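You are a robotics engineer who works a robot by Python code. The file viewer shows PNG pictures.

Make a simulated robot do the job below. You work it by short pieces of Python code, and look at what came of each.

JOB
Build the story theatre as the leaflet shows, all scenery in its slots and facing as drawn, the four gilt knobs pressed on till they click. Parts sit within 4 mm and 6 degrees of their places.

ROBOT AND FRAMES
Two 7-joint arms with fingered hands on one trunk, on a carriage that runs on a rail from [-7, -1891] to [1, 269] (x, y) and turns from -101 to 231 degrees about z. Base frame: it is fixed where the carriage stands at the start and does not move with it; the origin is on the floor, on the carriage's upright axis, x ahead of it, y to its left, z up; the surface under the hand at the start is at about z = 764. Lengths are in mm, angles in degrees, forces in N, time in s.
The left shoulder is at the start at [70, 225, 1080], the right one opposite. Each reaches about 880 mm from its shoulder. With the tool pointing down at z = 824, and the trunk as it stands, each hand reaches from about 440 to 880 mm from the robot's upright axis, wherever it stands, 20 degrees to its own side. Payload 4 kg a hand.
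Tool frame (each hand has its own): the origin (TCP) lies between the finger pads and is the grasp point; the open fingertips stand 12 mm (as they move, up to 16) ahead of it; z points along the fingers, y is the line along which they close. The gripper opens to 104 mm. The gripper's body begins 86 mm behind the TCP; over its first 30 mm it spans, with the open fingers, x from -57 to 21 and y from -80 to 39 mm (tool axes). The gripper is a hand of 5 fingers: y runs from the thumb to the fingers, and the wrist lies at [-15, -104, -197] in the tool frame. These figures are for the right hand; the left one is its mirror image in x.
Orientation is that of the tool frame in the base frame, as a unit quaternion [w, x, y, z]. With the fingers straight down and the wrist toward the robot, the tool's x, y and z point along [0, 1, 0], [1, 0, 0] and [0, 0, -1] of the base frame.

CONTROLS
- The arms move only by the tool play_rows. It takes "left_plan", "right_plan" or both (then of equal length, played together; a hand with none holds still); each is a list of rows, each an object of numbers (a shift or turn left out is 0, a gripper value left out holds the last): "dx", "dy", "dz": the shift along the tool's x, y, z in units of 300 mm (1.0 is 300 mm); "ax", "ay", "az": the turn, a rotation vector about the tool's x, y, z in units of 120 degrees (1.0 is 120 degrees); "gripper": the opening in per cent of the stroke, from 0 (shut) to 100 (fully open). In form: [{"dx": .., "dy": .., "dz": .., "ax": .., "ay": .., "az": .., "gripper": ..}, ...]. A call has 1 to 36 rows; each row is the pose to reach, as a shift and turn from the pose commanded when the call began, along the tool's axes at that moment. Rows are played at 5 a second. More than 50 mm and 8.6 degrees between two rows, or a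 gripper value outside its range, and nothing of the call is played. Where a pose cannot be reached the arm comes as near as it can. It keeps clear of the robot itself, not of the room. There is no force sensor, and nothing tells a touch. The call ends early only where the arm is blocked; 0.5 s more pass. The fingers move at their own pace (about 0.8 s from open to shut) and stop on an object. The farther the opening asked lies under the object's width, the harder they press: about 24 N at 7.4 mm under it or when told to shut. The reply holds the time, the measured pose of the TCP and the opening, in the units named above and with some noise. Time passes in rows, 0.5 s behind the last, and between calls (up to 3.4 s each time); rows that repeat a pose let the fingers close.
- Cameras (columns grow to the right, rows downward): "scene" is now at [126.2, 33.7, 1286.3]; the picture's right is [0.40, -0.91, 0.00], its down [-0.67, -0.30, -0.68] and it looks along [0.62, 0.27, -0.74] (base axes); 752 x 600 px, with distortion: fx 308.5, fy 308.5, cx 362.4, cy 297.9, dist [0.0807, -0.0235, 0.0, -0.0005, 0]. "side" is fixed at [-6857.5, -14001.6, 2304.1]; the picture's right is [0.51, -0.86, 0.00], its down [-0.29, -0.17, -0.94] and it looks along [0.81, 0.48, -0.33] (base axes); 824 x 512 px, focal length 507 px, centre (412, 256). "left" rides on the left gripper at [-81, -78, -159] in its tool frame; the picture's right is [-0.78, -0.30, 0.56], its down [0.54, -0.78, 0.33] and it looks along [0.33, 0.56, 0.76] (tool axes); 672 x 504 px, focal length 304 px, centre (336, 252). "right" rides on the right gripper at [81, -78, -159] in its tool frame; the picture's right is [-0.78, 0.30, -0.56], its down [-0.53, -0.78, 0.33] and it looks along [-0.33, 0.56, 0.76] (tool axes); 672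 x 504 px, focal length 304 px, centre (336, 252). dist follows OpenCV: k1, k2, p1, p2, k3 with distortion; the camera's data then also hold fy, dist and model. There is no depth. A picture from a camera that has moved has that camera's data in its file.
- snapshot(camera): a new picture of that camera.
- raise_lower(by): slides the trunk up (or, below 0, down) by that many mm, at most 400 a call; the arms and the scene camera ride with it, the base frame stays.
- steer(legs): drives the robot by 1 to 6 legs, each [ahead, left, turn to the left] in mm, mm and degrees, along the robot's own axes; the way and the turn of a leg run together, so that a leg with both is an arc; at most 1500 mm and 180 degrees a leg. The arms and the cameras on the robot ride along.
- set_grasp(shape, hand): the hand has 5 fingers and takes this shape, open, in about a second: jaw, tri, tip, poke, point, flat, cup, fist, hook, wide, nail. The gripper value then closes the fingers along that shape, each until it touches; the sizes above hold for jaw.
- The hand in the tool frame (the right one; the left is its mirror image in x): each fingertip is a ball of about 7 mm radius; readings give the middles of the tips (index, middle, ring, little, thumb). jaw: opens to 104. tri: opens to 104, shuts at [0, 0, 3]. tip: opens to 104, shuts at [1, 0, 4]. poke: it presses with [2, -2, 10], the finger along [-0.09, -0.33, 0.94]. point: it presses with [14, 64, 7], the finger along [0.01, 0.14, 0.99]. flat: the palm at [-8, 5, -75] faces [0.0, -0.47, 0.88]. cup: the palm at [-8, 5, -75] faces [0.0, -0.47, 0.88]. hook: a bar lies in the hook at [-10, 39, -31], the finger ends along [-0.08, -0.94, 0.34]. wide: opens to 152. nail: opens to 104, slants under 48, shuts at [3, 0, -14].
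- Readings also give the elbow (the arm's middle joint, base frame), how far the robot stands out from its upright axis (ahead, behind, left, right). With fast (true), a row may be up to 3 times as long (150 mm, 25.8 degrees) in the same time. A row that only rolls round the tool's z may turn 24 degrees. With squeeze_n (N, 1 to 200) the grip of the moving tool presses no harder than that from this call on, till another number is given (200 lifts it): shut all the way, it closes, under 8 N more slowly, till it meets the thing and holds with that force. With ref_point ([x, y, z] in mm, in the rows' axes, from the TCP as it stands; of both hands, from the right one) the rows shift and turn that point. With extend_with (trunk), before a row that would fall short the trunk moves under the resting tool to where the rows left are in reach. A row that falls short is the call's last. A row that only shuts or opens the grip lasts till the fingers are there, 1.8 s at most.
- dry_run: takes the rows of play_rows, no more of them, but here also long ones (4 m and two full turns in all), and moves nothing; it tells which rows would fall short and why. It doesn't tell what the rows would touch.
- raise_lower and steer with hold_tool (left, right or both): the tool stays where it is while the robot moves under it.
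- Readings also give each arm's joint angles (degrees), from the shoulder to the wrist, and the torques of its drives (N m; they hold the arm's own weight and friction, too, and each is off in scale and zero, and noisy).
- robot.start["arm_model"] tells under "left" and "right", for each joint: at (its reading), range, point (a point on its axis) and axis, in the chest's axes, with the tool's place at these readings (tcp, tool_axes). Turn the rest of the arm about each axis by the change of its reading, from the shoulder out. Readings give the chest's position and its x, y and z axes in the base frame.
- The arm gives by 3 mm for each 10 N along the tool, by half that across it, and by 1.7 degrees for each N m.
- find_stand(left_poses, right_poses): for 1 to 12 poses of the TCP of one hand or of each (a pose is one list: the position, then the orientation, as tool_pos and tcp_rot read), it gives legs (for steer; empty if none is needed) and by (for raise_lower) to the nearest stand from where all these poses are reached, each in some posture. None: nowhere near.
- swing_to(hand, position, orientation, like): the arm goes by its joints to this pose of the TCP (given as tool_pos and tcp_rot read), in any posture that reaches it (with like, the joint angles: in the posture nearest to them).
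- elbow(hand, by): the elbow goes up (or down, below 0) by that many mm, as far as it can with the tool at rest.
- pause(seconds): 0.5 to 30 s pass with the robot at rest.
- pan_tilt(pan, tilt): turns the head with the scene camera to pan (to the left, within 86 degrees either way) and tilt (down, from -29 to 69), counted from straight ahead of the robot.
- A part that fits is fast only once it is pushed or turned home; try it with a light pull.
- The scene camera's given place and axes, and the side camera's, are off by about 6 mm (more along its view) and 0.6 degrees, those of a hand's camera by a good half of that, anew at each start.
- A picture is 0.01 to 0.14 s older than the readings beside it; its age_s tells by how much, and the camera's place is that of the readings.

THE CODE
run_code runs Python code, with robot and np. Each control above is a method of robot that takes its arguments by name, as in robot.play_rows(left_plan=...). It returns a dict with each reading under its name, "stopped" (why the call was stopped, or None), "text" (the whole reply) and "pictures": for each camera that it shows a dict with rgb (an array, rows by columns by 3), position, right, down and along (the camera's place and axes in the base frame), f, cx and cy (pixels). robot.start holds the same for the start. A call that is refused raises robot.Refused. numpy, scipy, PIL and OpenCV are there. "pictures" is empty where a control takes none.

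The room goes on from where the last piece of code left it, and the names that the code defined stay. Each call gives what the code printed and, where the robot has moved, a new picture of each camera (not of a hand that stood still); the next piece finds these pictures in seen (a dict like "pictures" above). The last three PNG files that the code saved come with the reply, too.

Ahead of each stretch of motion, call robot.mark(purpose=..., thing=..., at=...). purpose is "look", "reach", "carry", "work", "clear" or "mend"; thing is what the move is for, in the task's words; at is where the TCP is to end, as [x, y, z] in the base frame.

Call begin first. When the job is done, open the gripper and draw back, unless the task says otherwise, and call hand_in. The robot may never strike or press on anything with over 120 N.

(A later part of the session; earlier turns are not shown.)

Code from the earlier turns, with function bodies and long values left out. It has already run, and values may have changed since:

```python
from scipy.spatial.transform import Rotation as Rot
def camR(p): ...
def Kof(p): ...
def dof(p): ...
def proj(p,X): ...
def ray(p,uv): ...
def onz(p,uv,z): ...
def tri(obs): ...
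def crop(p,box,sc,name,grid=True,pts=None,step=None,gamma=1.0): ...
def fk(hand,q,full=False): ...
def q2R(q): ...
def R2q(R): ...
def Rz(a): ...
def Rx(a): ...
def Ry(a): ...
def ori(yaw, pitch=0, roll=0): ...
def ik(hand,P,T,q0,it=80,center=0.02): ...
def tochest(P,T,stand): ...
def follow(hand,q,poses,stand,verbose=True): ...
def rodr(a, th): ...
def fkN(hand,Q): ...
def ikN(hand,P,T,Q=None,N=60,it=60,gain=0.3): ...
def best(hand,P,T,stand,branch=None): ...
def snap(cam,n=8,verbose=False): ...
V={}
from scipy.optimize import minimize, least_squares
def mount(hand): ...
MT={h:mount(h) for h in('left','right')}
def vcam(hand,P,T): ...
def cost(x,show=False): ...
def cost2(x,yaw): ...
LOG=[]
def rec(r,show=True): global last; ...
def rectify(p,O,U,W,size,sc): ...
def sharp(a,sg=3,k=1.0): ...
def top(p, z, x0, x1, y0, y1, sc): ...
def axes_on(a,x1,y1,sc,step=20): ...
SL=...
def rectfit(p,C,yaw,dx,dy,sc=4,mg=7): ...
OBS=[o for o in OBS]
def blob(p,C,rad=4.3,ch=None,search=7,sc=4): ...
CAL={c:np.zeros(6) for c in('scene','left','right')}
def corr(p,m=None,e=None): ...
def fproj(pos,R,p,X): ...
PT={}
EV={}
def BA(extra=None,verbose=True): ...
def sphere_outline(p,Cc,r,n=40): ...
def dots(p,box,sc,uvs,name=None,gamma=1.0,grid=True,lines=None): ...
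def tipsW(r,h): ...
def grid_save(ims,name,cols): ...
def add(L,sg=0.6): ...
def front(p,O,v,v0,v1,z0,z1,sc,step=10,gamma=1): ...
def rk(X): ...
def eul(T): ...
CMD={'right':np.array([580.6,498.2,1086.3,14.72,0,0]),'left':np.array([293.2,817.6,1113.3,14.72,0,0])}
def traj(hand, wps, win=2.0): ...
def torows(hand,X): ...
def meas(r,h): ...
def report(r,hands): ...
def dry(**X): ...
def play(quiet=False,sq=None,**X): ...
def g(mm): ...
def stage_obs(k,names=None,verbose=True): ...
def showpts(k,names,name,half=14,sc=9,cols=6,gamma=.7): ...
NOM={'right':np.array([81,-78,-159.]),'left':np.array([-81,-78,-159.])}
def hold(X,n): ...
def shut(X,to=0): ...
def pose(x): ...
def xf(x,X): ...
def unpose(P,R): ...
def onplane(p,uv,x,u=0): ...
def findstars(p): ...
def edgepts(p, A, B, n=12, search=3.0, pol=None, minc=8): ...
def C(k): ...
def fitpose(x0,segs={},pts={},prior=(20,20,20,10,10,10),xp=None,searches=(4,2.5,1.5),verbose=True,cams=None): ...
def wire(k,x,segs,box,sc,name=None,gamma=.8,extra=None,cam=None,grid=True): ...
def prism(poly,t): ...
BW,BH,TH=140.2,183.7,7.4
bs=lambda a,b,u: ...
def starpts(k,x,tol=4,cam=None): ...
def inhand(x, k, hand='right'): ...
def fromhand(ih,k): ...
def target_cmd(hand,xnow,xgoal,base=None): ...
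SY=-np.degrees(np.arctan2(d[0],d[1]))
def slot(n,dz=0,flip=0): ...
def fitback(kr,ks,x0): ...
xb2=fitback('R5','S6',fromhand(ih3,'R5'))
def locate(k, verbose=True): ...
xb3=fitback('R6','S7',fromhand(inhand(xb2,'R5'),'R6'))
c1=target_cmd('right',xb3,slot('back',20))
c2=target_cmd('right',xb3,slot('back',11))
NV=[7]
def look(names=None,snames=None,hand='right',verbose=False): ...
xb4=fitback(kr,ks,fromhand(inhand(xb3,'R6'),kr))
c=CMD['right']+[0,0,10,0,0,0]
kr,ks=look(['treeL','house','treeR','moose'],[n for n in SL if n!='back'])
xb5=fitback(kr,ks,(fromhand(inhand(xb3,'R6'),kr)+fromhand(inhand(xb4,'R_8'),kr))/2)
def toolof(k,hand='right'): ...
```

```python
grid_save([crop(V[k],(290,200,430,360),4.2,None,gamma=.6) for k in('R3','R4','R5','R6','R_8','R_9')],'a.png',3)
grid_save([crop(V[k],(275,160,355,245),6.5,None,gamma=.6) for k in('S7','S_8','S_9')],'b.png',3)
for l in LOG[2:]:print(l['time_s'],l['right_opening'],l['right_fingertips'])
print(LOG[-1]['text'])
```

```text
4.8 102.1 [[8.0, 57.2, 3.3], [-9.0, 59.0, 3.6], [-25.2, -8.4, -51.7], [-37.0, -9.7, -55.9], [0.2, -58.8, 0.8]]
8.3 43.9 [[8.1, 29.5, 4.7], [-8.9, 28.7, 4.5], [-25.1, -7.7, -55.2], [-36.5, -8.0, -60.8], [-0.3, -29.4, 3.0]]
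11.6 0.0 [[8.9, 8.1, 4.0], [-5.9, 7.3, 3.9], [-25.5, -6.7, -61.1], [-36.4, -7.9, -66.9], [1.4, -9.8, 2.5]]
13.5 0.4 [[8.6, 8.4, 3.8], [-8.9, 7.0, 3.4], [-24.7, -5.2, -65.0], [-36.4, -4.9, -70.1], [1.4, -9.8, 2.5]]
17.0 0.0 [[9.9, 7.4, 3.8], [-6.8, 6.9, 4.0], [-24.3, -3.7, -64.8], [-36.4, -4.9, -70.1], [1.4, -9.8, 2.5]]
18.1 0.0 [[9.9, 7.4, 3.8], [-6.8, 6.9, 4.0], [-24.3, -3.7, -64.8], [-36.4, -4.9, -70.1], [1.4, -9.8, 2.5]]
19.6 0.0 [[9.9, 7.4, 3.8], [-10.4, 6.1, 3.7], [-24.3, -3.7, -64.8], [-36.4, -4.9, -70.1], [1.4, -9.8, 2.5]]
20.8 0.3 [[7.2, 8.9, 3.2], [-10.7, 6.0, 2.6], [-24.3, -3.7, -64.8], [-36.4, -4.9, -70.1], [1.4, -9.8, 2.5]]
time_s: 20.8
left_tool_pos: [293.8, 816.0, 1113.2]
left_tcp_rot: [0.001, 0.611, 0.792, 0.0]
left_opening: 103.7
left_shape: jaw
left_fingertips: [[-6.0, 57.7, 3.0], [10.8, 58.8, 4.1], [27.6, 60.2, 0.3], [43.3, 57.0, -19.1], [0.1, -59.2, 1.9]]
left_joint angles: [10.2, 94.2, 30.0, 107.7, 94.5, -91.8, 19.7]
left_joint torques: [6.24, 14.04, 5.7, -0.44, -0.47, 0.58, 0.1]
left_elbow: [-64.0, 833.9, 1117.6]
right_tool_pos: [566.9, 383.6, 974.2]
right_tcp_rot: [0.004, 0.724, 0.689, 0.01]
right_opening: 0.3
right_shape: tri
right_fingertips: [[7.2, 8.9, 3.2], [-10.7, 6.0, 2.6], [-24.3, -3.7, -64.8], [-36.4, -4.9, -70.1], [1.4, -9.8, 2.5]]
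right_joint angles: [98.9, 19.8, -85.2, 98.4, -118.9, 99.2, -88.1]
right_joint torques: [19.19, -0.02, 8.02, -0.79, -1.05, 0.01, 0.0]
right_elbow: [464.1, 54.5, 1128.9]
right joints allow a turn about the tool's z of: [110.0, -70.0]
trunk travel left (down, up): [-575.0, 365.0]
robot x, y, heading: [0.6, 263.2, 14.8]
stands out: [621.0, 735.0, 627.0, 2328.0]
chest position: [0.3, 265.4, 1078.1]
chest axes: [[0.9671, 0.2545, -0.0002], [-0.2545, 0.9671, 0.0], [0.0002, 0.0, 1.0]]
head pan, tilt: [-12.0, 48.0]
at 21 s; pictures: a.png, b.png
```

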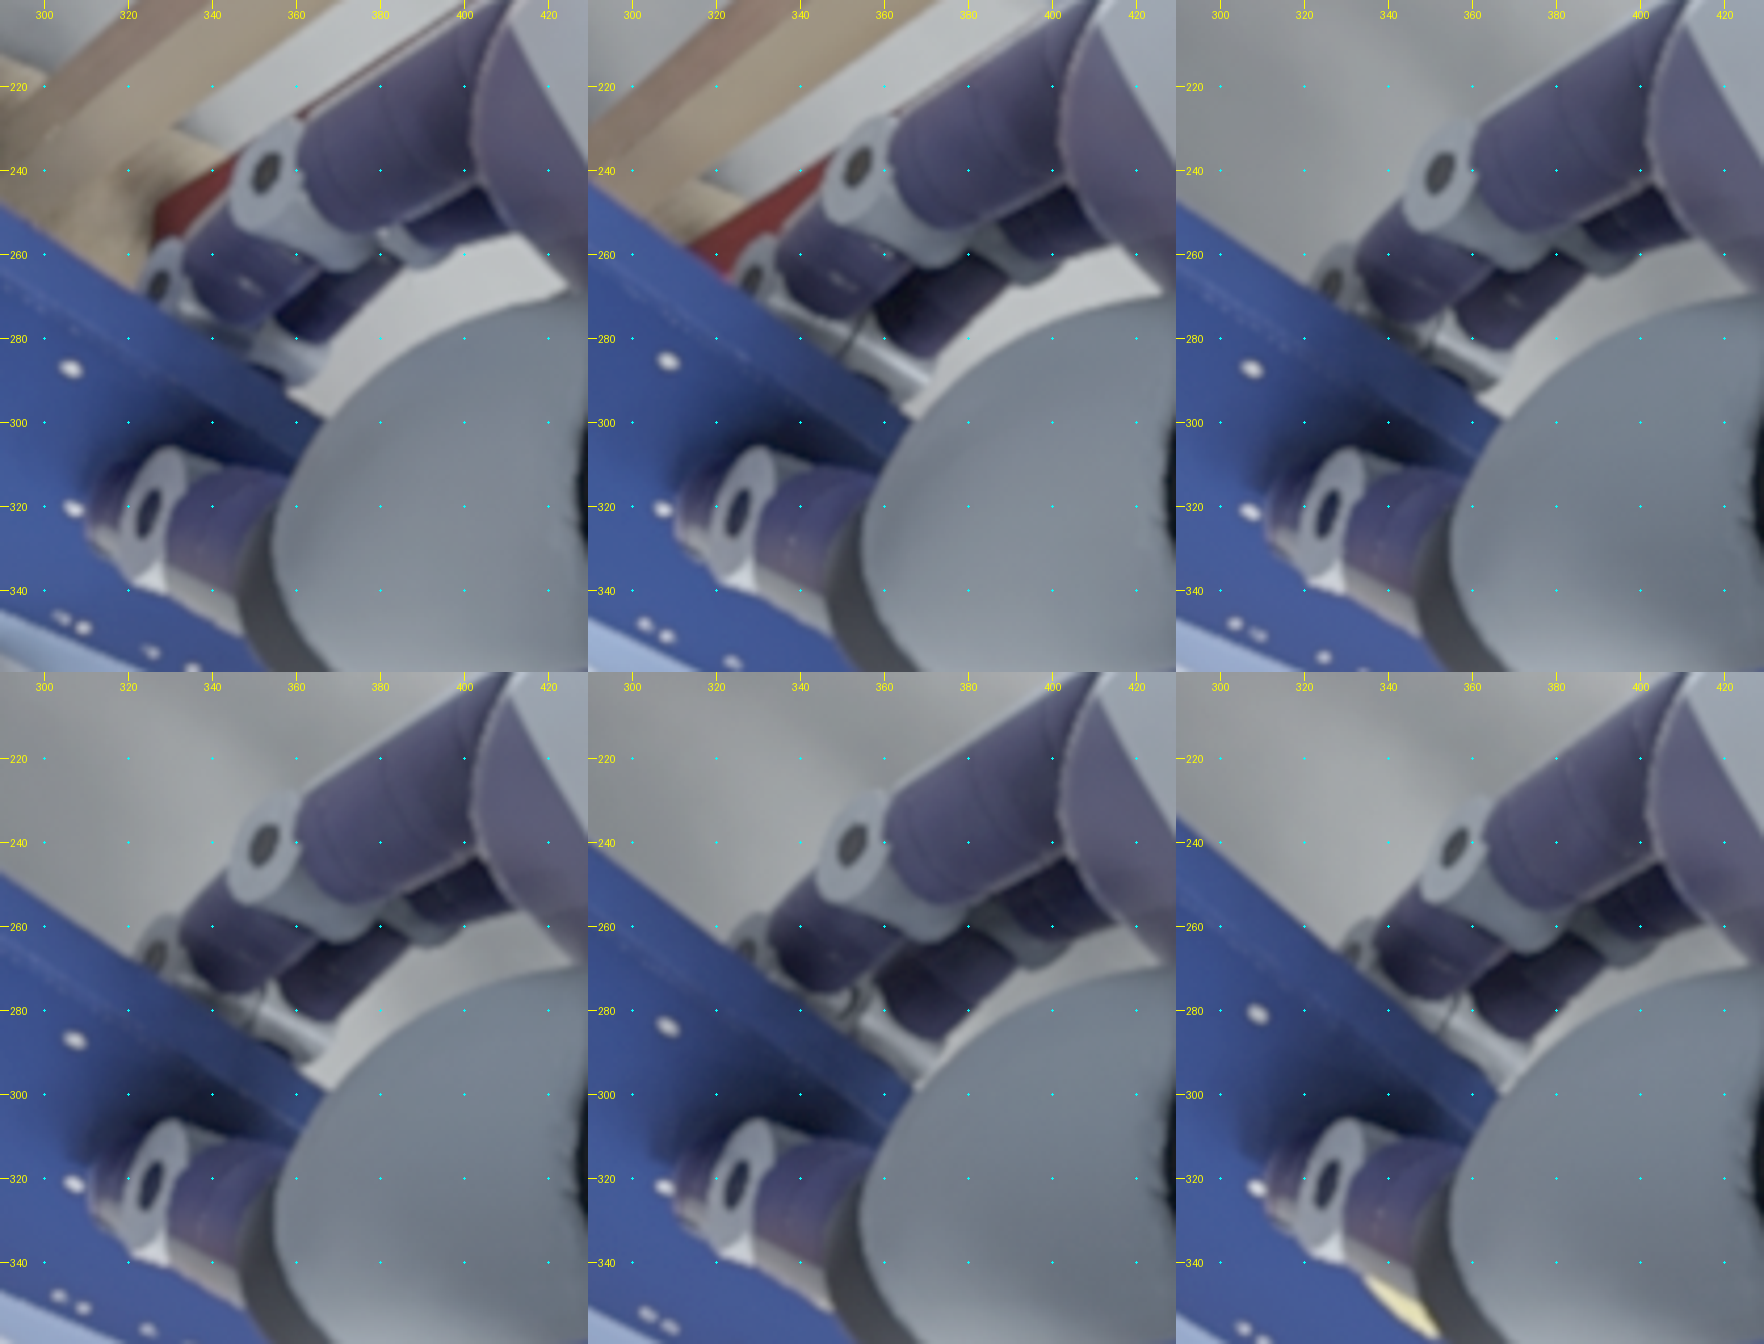

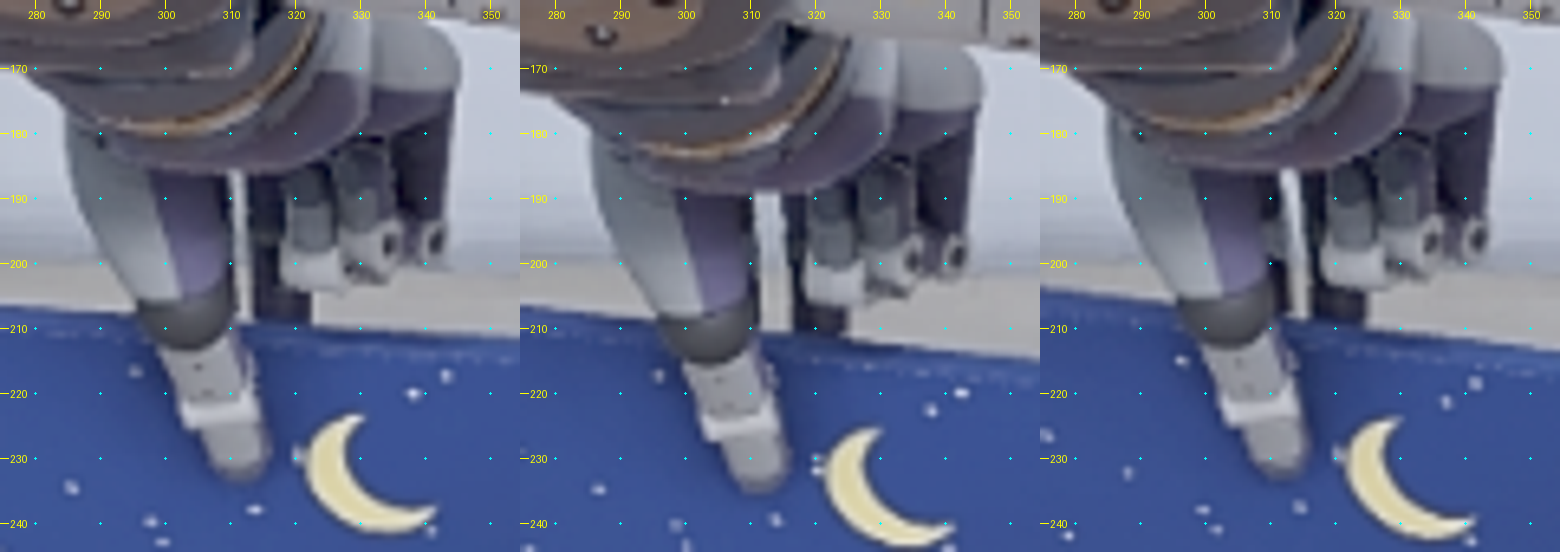

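```python
gl=slot('back',23);gl[3]-=4
c=target_cmd('right',xb5,gl);print(c)
r=play(right=hold(traj('right',[(c,None,2,1.5)]),1),sq=10)
kr,ks=look(['treeL','house','treeR','moose'],[n for n in SL if n!='back'])
def fitback2(kr,ks,x0):
    bestx=None
    for dy in(0,3,-3,6,9):
        x=x0+[0,0,0,dy,0,0]
        try:
            for tol in(6,4,2.5):x=fitpose(x,pts={k:starpts(k,x,tol) for k in(kr,ks)},verbose=False,searches=(1,))
        except Exception as e:continue
        n=sum(len(starpts(k,x,1.0)[0]) for k in(kr,ks))
        if bestx is None or n>bestx[0]:bestx=(n,x)
    return fitback(kr,ks,bestx[1])
xb6=fitback2(kr,ks,fromhand(inhand(xb5,'R_9'),kr));print('goal',slot('back',23),'tool',toolof(kr))
```

```text
[567.22 386.23 976.2    2.33   1.72   2.69]
right t 22.3 cmd [567.22 386.23 976.2    2.33   1.72   2.69] 
  meas-cmd [ 0.08 -1.23 -0.5  -0.03  0.12  0.03] open 0.5 q [98.1, 22.3, -84.4, 101.0, -119.9, 94.6, -91.0] 
  tq [18.03, 0.92, 7.84, -0.55, -1.19, -0.15, 0.1] chest z 1078.2 elbow [464.3, 37.8, 1126.0] 
  tips [[7.3, 8.0, 4.4], [-8.1, 7.0, 4.0], [-24.3, -3.7, -64.8], [-36.4, -4.9, -70.1], [-0.5, -10.7, 4.2]]
R_10 e [ 0.95 -0.84  0.   -0.06 -0.1  -0.03] rms px 0.11
S_10 e [ 0.07  0.1  -0.03  0.03 -0.   -0.  ] rms px 0.07
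R_10:0 n14 +0.07±0.09; R_10:1 n14 +0.15±0.46; R_10:2 n14 +0.11±0.20; S_10:0 n13 +0.21±0.15; S_10:1 n13 +0.72±0.10; S_10:2 n14 -0.49±0.49; S_10:3 n14 +0.34±0.28; R_10 26 pts rms 0.3; S_10 31 pts rms 0.35; 
 pose [568.73 389.87 820.09   0.2   -1.24   0.85] sd [0.11 0.11 0.1  0.04 0.05 0.06]
goal [566.47 385.92 821.04  -3.34   0.     0.  ] tool [566.37 386.34 975.65   2.2    1.79   2.65]
at 22 s; pictures: scene, right, side
```

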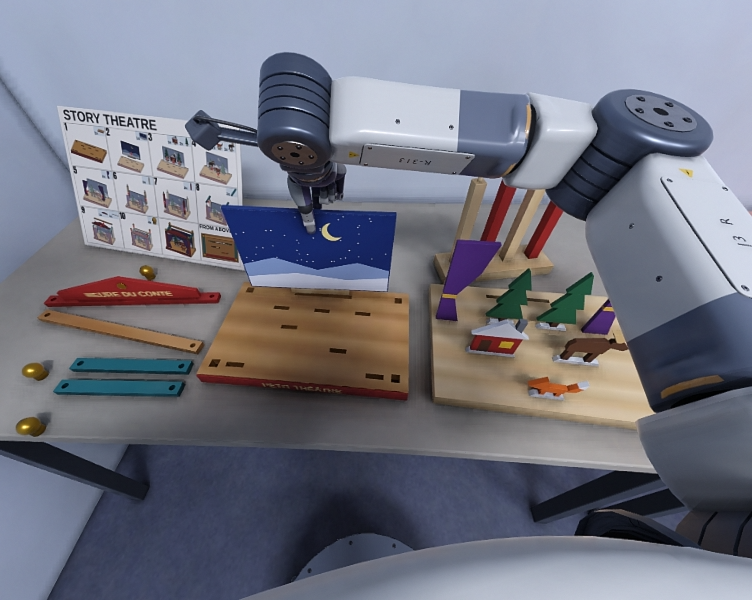

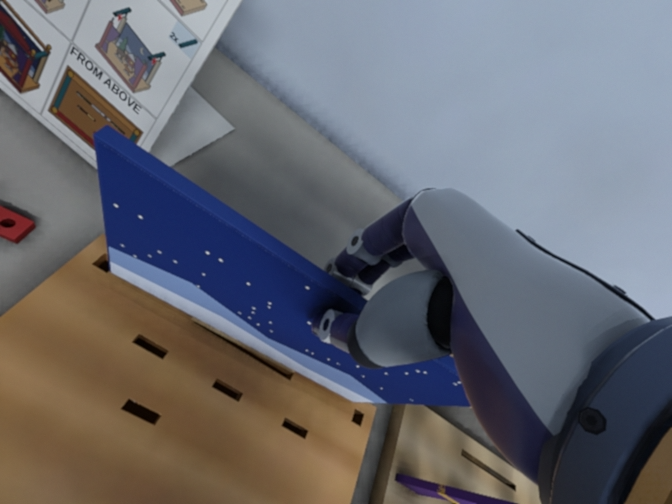

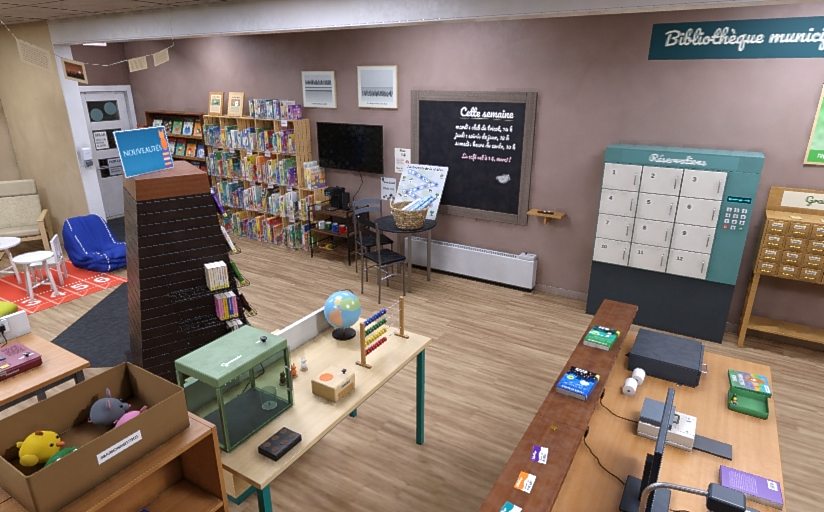

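```python
c=target_cmd('right',xb6,slot('back',21));print(c)
r=play(right=traj('right',[(c,None,2,1.5)]))
kp=kr
kr,ks=look(['treeL','house','treeR','moose'],[n for n in SL if n!='back'])
xb7=fitback2(kr,ks,fromhand(inhand(xb6,kp),kr));print('goal',slot('back',21),'tool',toolof(kr))
def slotrect(n,w=8,L=None):
    L=L or (120.6 if n=='back' else 30.6)
    return xf(slot(n),[(-w/2,-L/2,0),(-w/2,L/2,0),(w/2,L/2,0),(w/2,-L/2,0),(-w/2,-L/2,0)])
tabseg=lambda hw:[bs((hw,0),(hw,-16.3),-TH/2),bs((hw,-16.3),(-hw,-16.3),-TH/2),bs((-hw,0),(-hw,-16.3),-TH/2)]
grid_save([crop(V[kr],(170,300,300,385),10,None,gamma=.7),wire(kr,xb7,tabseg(60),(170,300,300,385),10,gamma=.7,extra=[slotrect('back')])],'a.png',1)
```

```text
[568.25 384.51 975.18  -1.2    0.45   1.88]
right t 23.6 cmd [568.25 384.51 975.18  -1.2    0.45   1.88] 
  meas-cmd [ 0.85 -1.21 -1.28  0.06  0.02 -0.26] open 1.3 q [98.4, 21.1, -84.7, 99.0, -118.7, 97.0, -89.5] 
  tq [18.89, 0.49, 7.76, -0.75, -1.03, -0.07, 0.02] chest z 1078.1 elbow [461.1, 46.8, 1129.6] 
  tips [[7.3, 8.0, 4.4], [-8.1, 7.0, 4.0], [-24.3, -3.7, -64.8], [-36.4, -4.9, -70.1], [0.5, -11.4, 3.4]]
R_11 e [-0.3  -0.33 -0.05 -0.02  0.03 -0.03] rms px 0.13
S_11 e [ 0.05  0.14 -0.01  0.03  0.   -0.01] rms px 0.07
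R_11:0 n14 -0.06±0.09; R_11:1 n14 +0.10±0.50; R_11:2 n14 +0.09±0.23; S_11:0 n12 +0.33±0.13; S_11:1 n13 +0.83±0.12; S_11:2 n14 -0.38±0.49; S_11:3 n14 +0.40±0.29; R_11 26 pts rms 0.33; S_11 31 pts rms 0.24; 
 pose [567.   384.06 819.05  -3.85   0.11  -0.47] sd [0.11 0.11 0.1  0.04 0.05 0.06]
goal [566.47 385.92 819.04  -3.34   0.     0.  ] tool [568.29 383.98 974.81  -1.06   0.39   1.67]
at 24 s; pictures: scene, right, side, a.png
```

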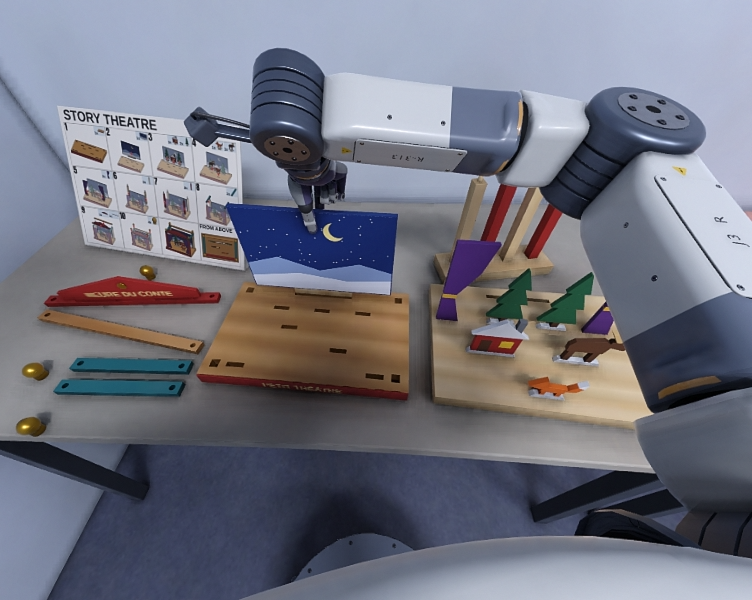

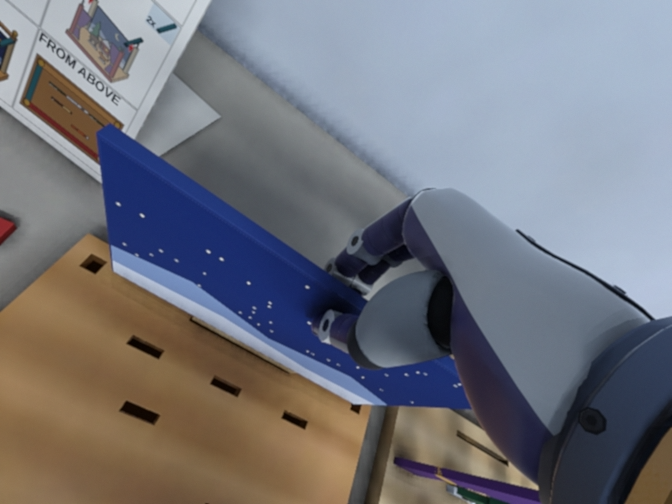

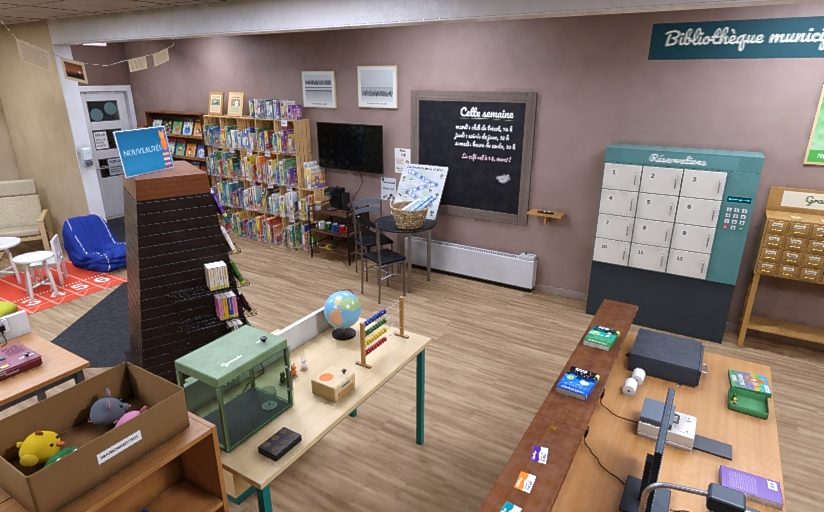

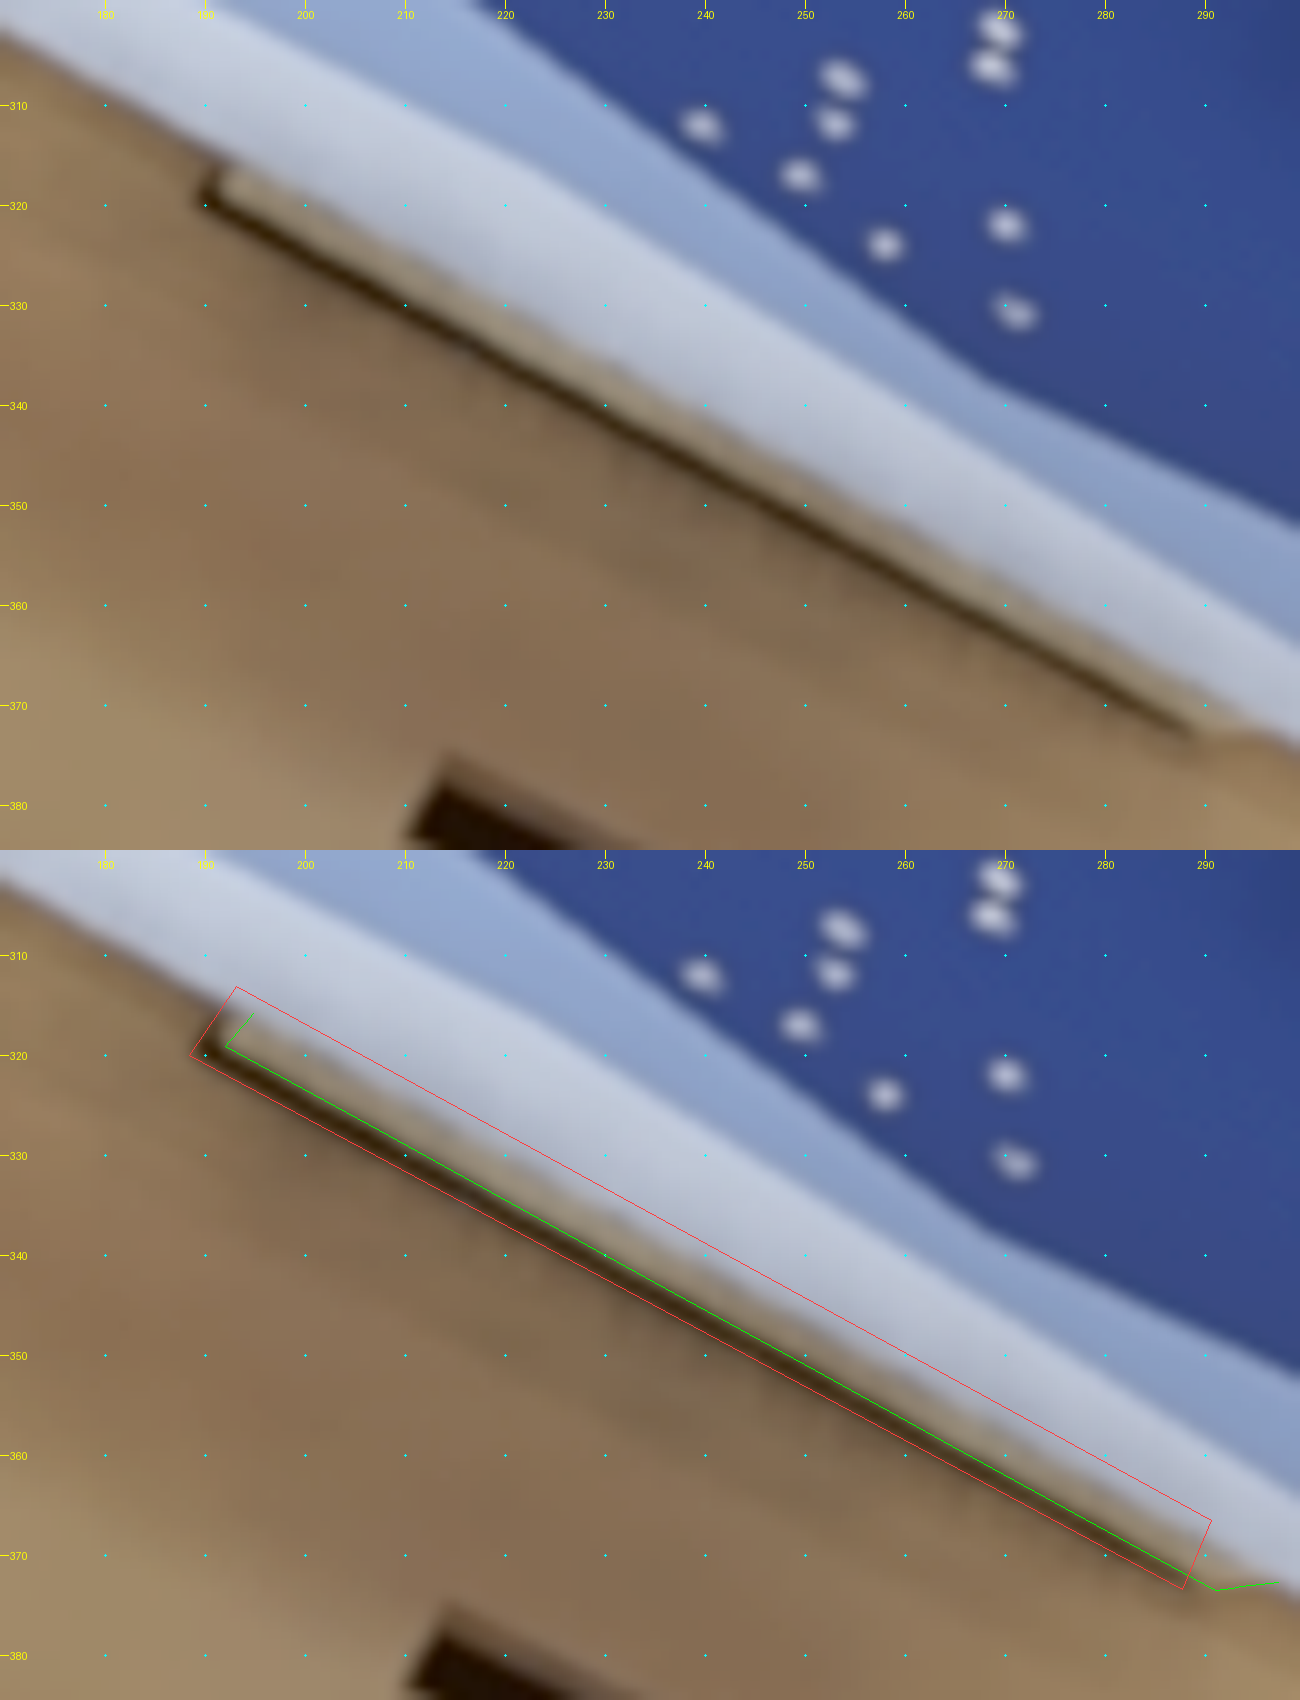

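```python
def shift_to(hand,x,ref,goal,dyaw=0):
    # command that brings the piece's point ref to goal, turning only about z
    c=CMD[hand];p=xf(x,ref)[0];return np.r_[np.array(goal)+Rz(dyaw)@(c[:3]-p),c[3]+dyaw,c[4],c[5]]
robot.mark(purpose='work',thing='backdrop',at=[567,386,954])
c1=shift_to('right',xb7,(0,0,-18.3),PT['st_back']+[0,0,2],SY-xb7[3]);c2=c1-[0,0,7,0,0,0]
r=play(right=traj('right',[(c1,None,1.5,1),(c2,None,2)],win=1))
kp=kr
kr,ks=look(['treeL','house','treeR','moose'],[n for n in SL if n!='back'])
xb8=fitback2(kr,ks,fromhand(inhand(xb7,kp),kr));print('goal',slot('back',13.3),'tool',toolof(kr))
```

```text
right t 25.2 cmd [567.76 386.53 967.47  -0.7    0.45   1.88] 
  meas-cmd [-0.86 -1.43  1.63  0.2   0.36 -0.1 ] open 1.5 q [98.0, 21.0, -85.0, 99.2, -119.2, 96.4, -89.4] 
  tq [14.91, -0.3, 5.73, -0.56, -0.13, -0.48, 0.03] chest z 1078.3 elbow [461.3, 49.4, 1125.2] 
  tips [[7.3, 8.0, 4.4], [-7.7, 7.2, 2.9], [-24.3, -3.7, -64.8], [-36.4, -4.9, -70.1], [0.5, -11.4, 3.4]]
R_12 e [-0.26 -0.86 -0.06 -0.06  0.03 -0.01] rms px 0.14
S_12 e [-0.04  0.04 -0.01  0.03 -0.   -0.02] rms px 0.06
R_12:0 n14 +0.00±0.07; R_12:1 n14 +0.15±0.53; R_12:2 n14 +0.11±0.23; S_12:0 n12 +0.34±0.05; S_12:1 n12 +0.72±0.13; S_12:2 n14 -0.44±0.53; S_12:3 n14 +0.35±0.42; R_12 26 pts rms 0.32; S_12 31 pts rms 0.25; 
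 pose [565.56 387.03 816.2   -3.25   0.04   0.42] sd [0.11 0.11 0.1  0.04 0.05 0.06]
goal [566.47 385.92 811.34  -3.34   0.     0.  ] tool [566.78 385.01 970.89  -0.66   0.65   1.78]
at 25 s; pictures: scene, right, side
```

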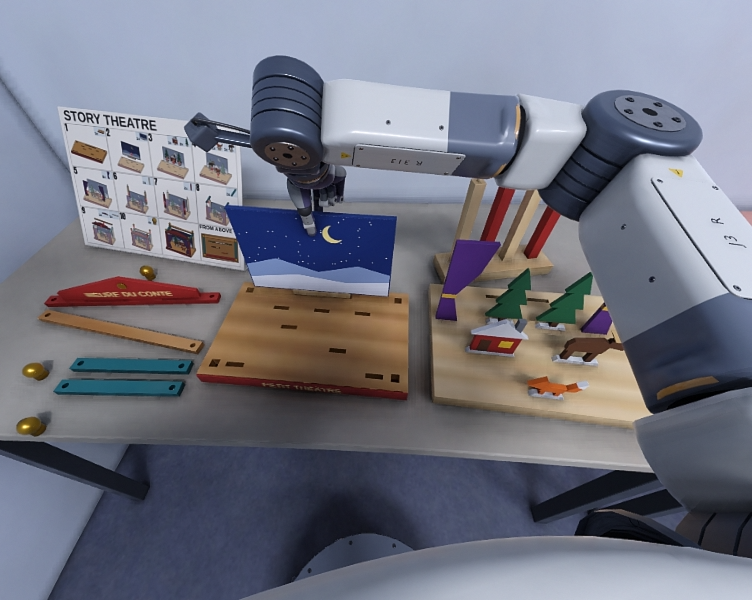

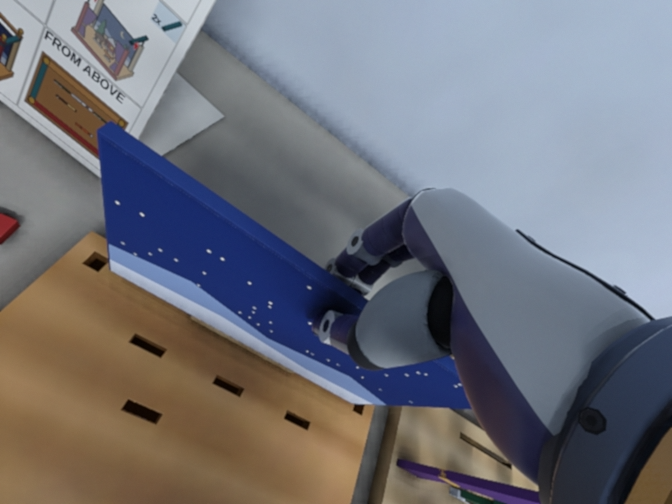

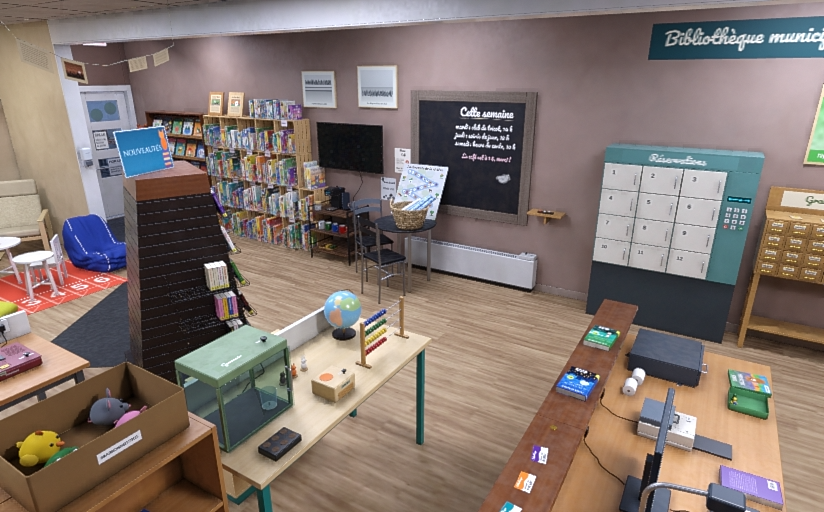

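```python
grid_save([crop(V[kr],(170,300,300,385),10,None,gamma=.7),wire(kr,xb8,tabseg(60),(170,300,300,385),10,gamma=.7,extra=[slotrect('back')])],'a.png',1)
grid_save([crop(V[ks],(284,282,364,304),18,None,gamma=.7),wire(ks,xb8,tabseg(60),(284,282,364,304),18,gamma=.7,extra=[slotrect('back')]),crop(V['S3'],(284,282,364,304),18,None,gamma=.7)],'b.png',1)
```

```text
at 25 s; pictures: a.png, b.png
```

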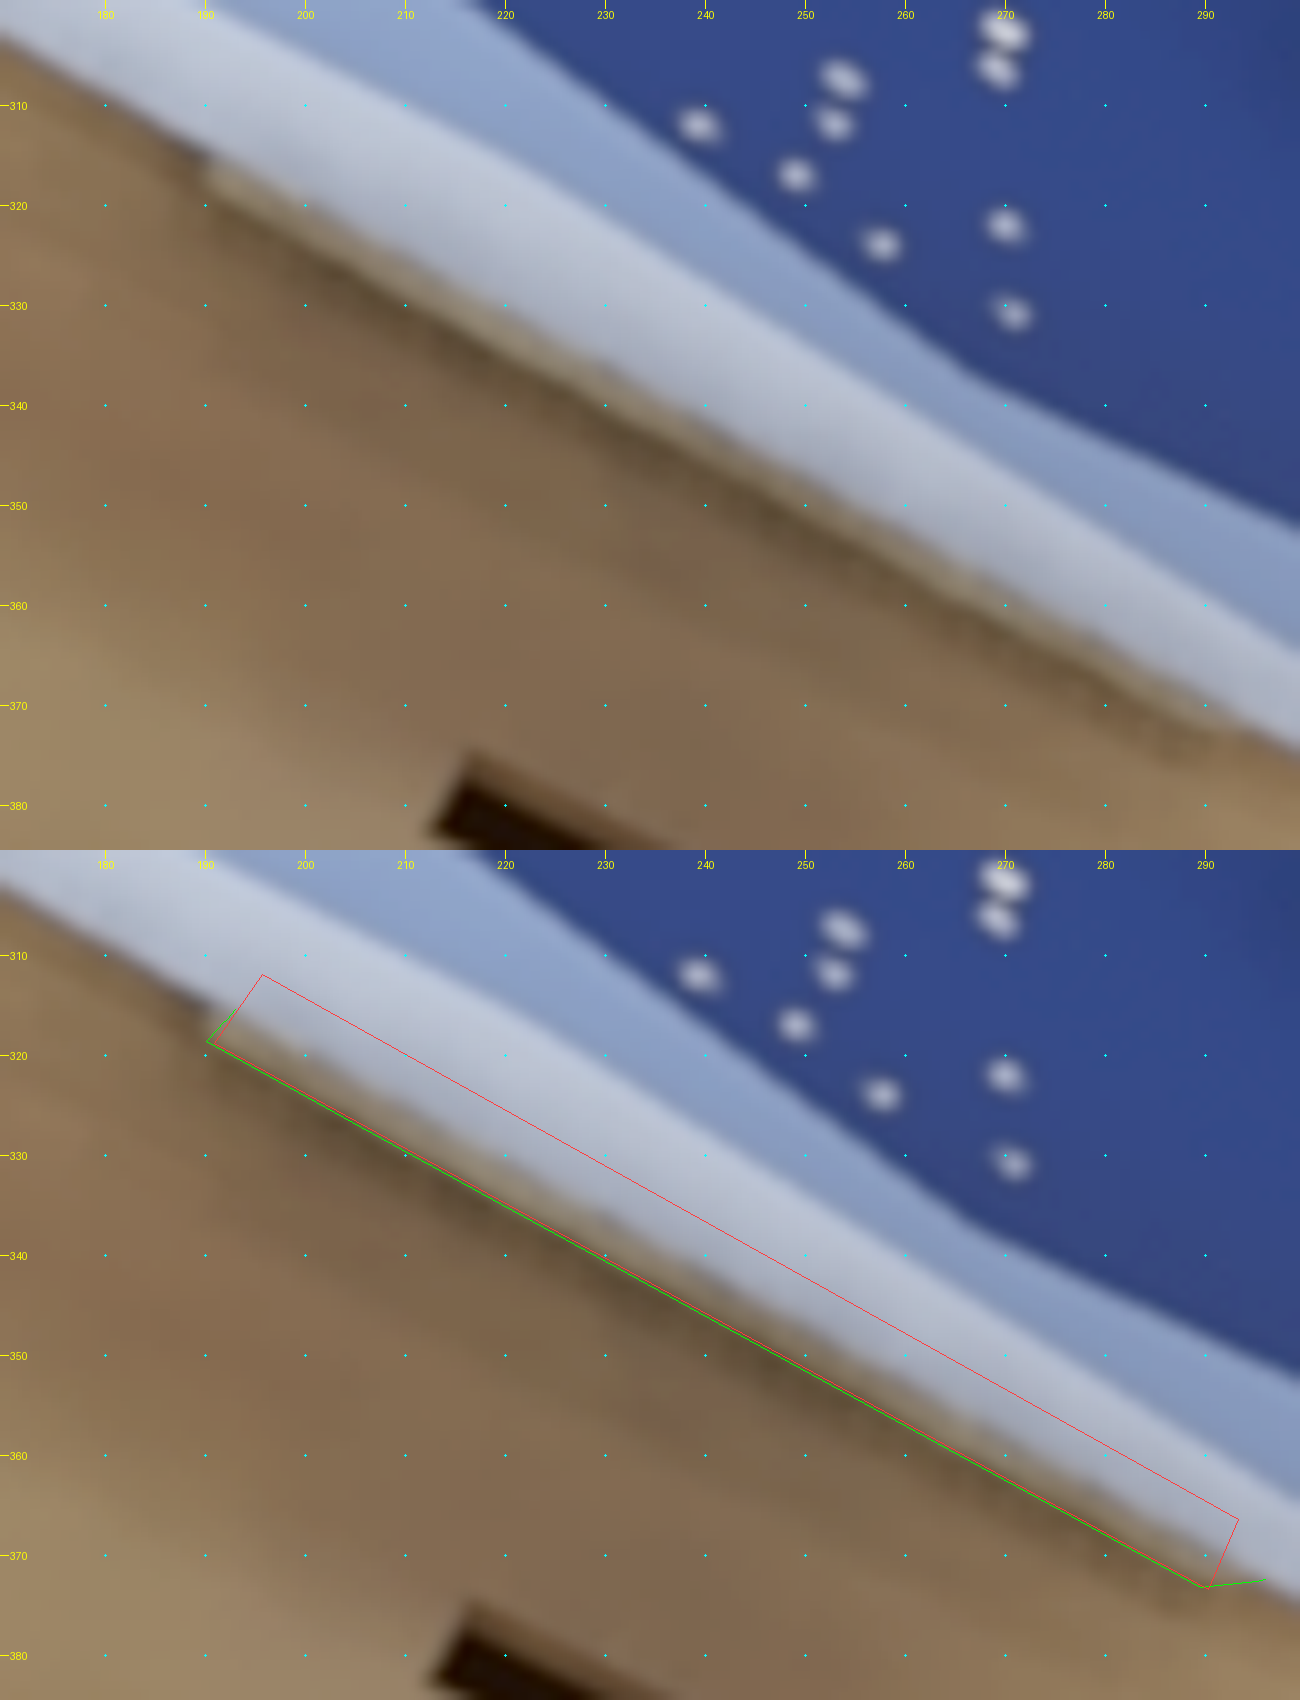

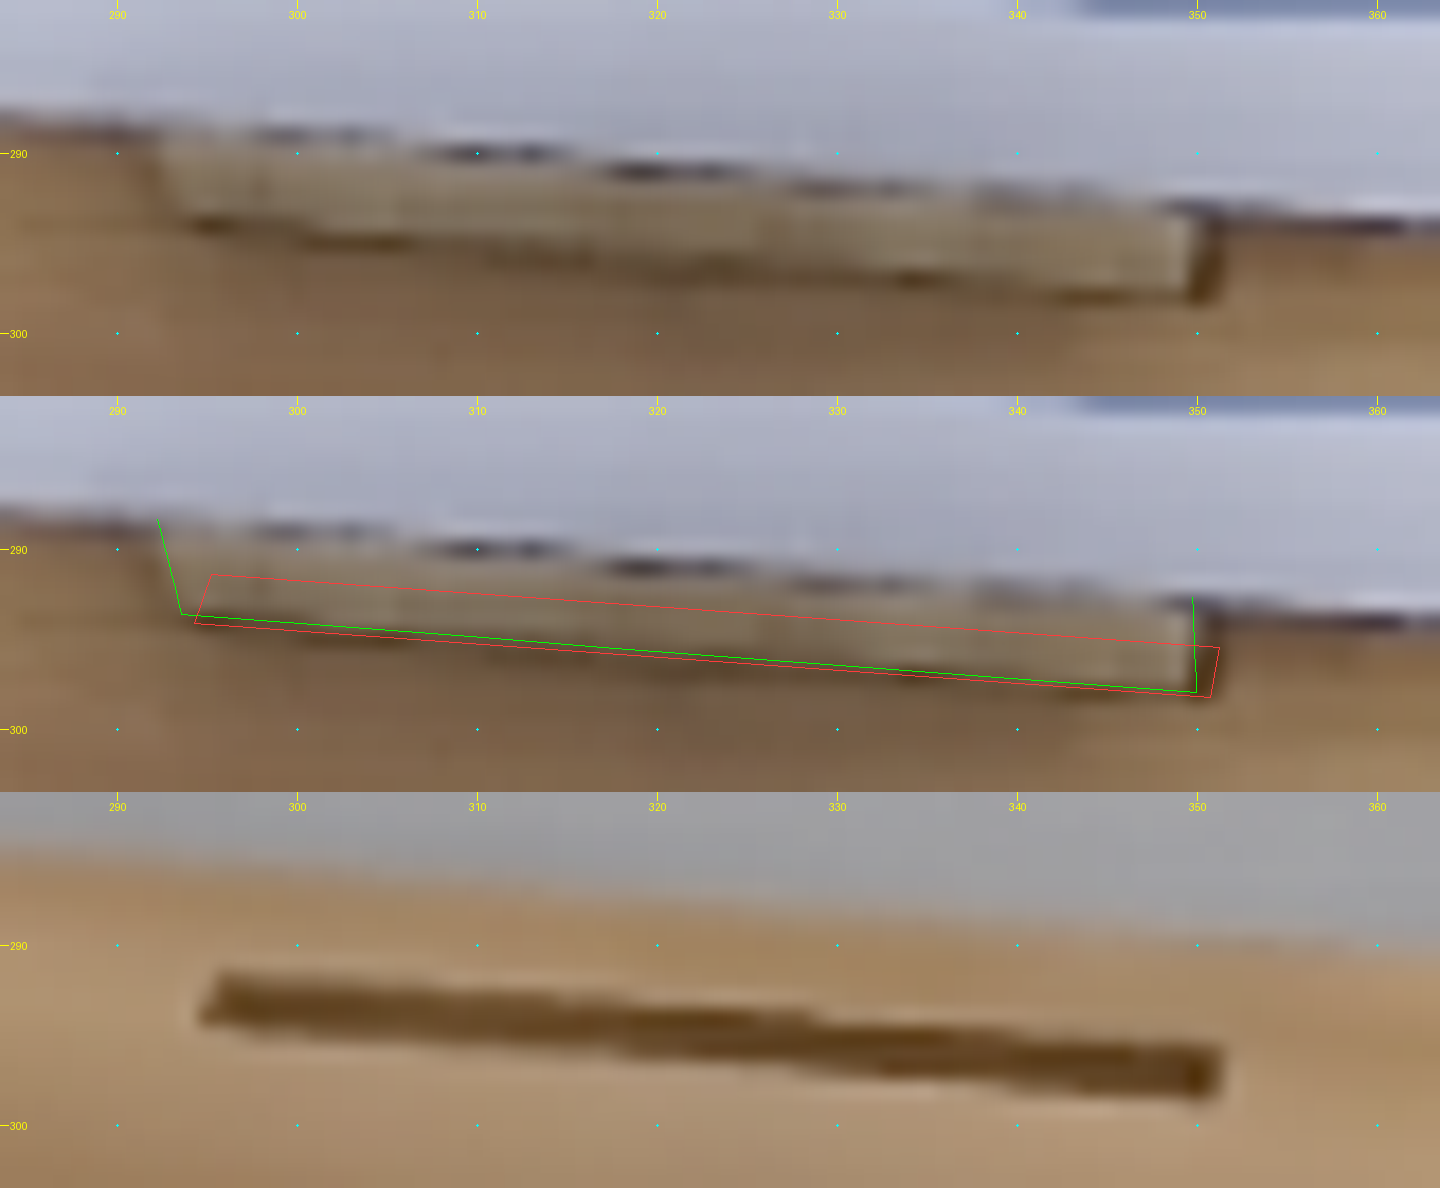

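```python
c=CMD['right'].copy()
X=np.array([np.r_[c+[dx,dy,dz,0,0,0],0] for dx,dy,dz in [(0.4,0,1.5),(0.7,-0.7,2),(0.7,-1.6,2),(0.7,-2.5,2),(0.7,-3,1.5),(0.6,-2.2,0),(0.5,-1.5,-1.5)]])
r=play(right=X)
kp=kr
kr,ks=look(['treeL','house','treeR','moose'],[n for n in SL if n!='back'])
xb9=fitback2(kr,ks,fromhand(inhand(xb8,kp),kr));print('goal',slot('back',11.8),'tool',toolof(kr))
```

```text
right t 27.1 cmd [568.26 385.03 965.97  -0.7    0.45   1.88] 
  meas-cmd [-1.06 -3.33  3.13  0.2   0.2  -0.1 ] open 1.5 q [97.9, 21.4, -85.0, 99.6, -119.2, 96.3, -89.4] 
  tq [14.31, -0.35, 4.84, -0.13, -0.09, -0.57, 0.12] chest z 1078.3 elbow [461.4, 45.3, 1128.2] 
  tips [[7.3, 8.0, 4.4], [-7.7, 7.2, 2.9], [-24.3, -3.7, -64.8], [-36.4, -4.9, -70.1], [0.5, -11.4, 3.4]]
R_13 e [ 0.37  0.1   0.03  0.03 -0.04 -0.02] rms px 0.13
S_13 e [-0.06  0.01 -0.02  0.03  0.   -0.01] rms px 0.07
R_13:0 n14 +0.05±0.08; R_13:1 n14 +0.14±0.57; R_13:2 n14 +0.12±0.19; S_13:0 n12 +0.18±0.07; S_13:1 n12 +0.69±0.16; S_13:2 n14 -0.48±0.60; S_13:3 n14 +0.50±0.32; R_13 26 pts rms 0.31; S_13 31 pts rms 0.28; 
 pose [565.93 387.21 815.08  -2.79  -0.04   1.33] sd [0.11 0.11 0.1  0.04 0.05 0.06]
goal [566.47 385.92 809.84  -3.34   0.     0.  ] tool [566.82 382.96 969.59  -0.58   0.65   1.7 ]
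at 27 s; pictures: scene, side
```

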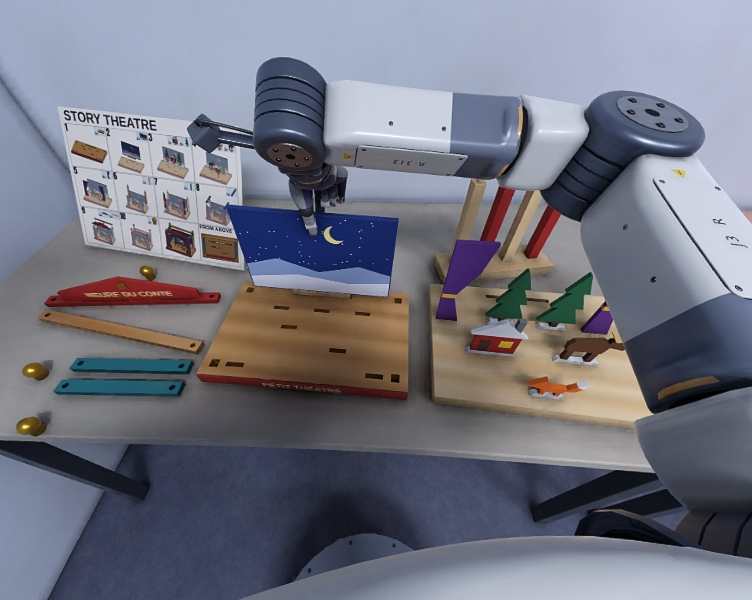

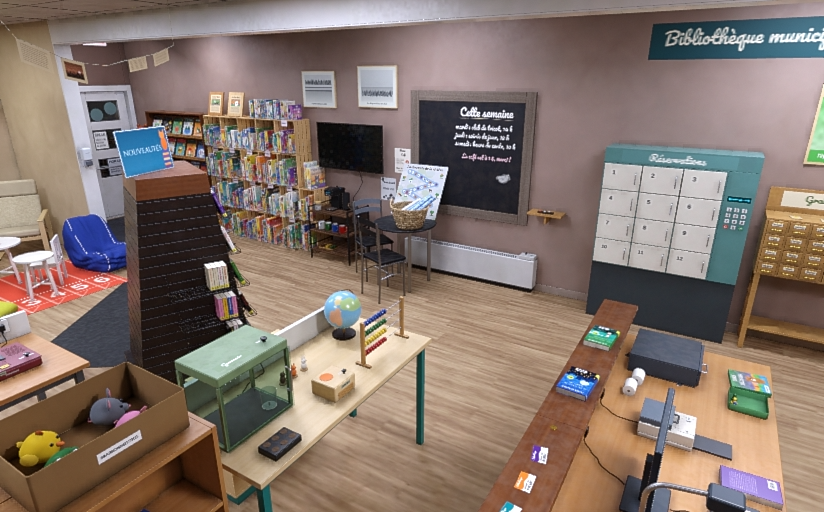

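```python
c=CMD['right'].copy()
X=np.array([np.r_[c+[dx,dy,dz,0,0,0],0] for dx,dy,dz in [(-0.2,0,3),(-0.5,-1,5),(-0.5,-2.5,5.3),(-0.5,-3,5.3),(-0.5,-3,4),(-0.5,-2.5,2),(-0.5,-1.5,0),(-0.5,-0.5,-2)]])
r=play(right=X)
kp=kr
kr,ks=look(['treeL','house','treeR','moose'],[n for n in SL if n!='back'])
xb10=fitback2(kr,ks,fromhand(inhand(xb9,kp),kr));print('goal',slot('back',10),'tool',toolof(kr))
```

```text
right t 29.0 cmd [567.76 384.53 963.97  -0.7    0.45   1.88] 
  meas-cmd [ 0.84  0.27 -1.07  0.2   0.11 -0.18] open 1.4 q [97.5, 21.2, -85.5, 99.6, -119.6, 96.0, -89.2] 
  tq [18.23, 0.32, 7.97, -0.32, -1.24, -0.17, 0.09] chest z 1078.9 elbow [463.2, 46.5, 1122.8] 
  tips [[7.3, 8.0, 4.4], [-7.8, 6.9, 3.8], [-24.3, -3.7, -64.8], [-36.4, -4.9, -70.1], [0.5, -11.4, 3.4]]
R_14 e [-0.18 -0.7   0.32 -0.07  0.02 -0.01] rms px 0.16
S_14 e [ 0.08  0.1  -0.04  0.02 -0.   -0.  ] rms px 0.07
R_14:0 n14 +0.04±0.11; R_14:1 n14 +0.19±0.55; R_14:2 n14 +0.11±0.18; S_14:0 n12 +0.18±0.07; S_14:1 n12 +0.62±0.13; S_14:2 n14 -0.51±0.53; S_14:3 n14 +0.33±0.30; R_14 26 pts rms 0.3; S_14 31 pts rms 0.22; 
 pose [566.2  385.39 807.83  -3.21   0.1   -0.19] sd [0.11 0.11 0.1  0.04 0.05 0.06]
goal [566.47 385.92 808.04  -3.34   0.     0.  ] tool [567.6  384.81 963.21  -0.6    0.42   1.59]
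at 29 s; pictures: scene, right, side
```

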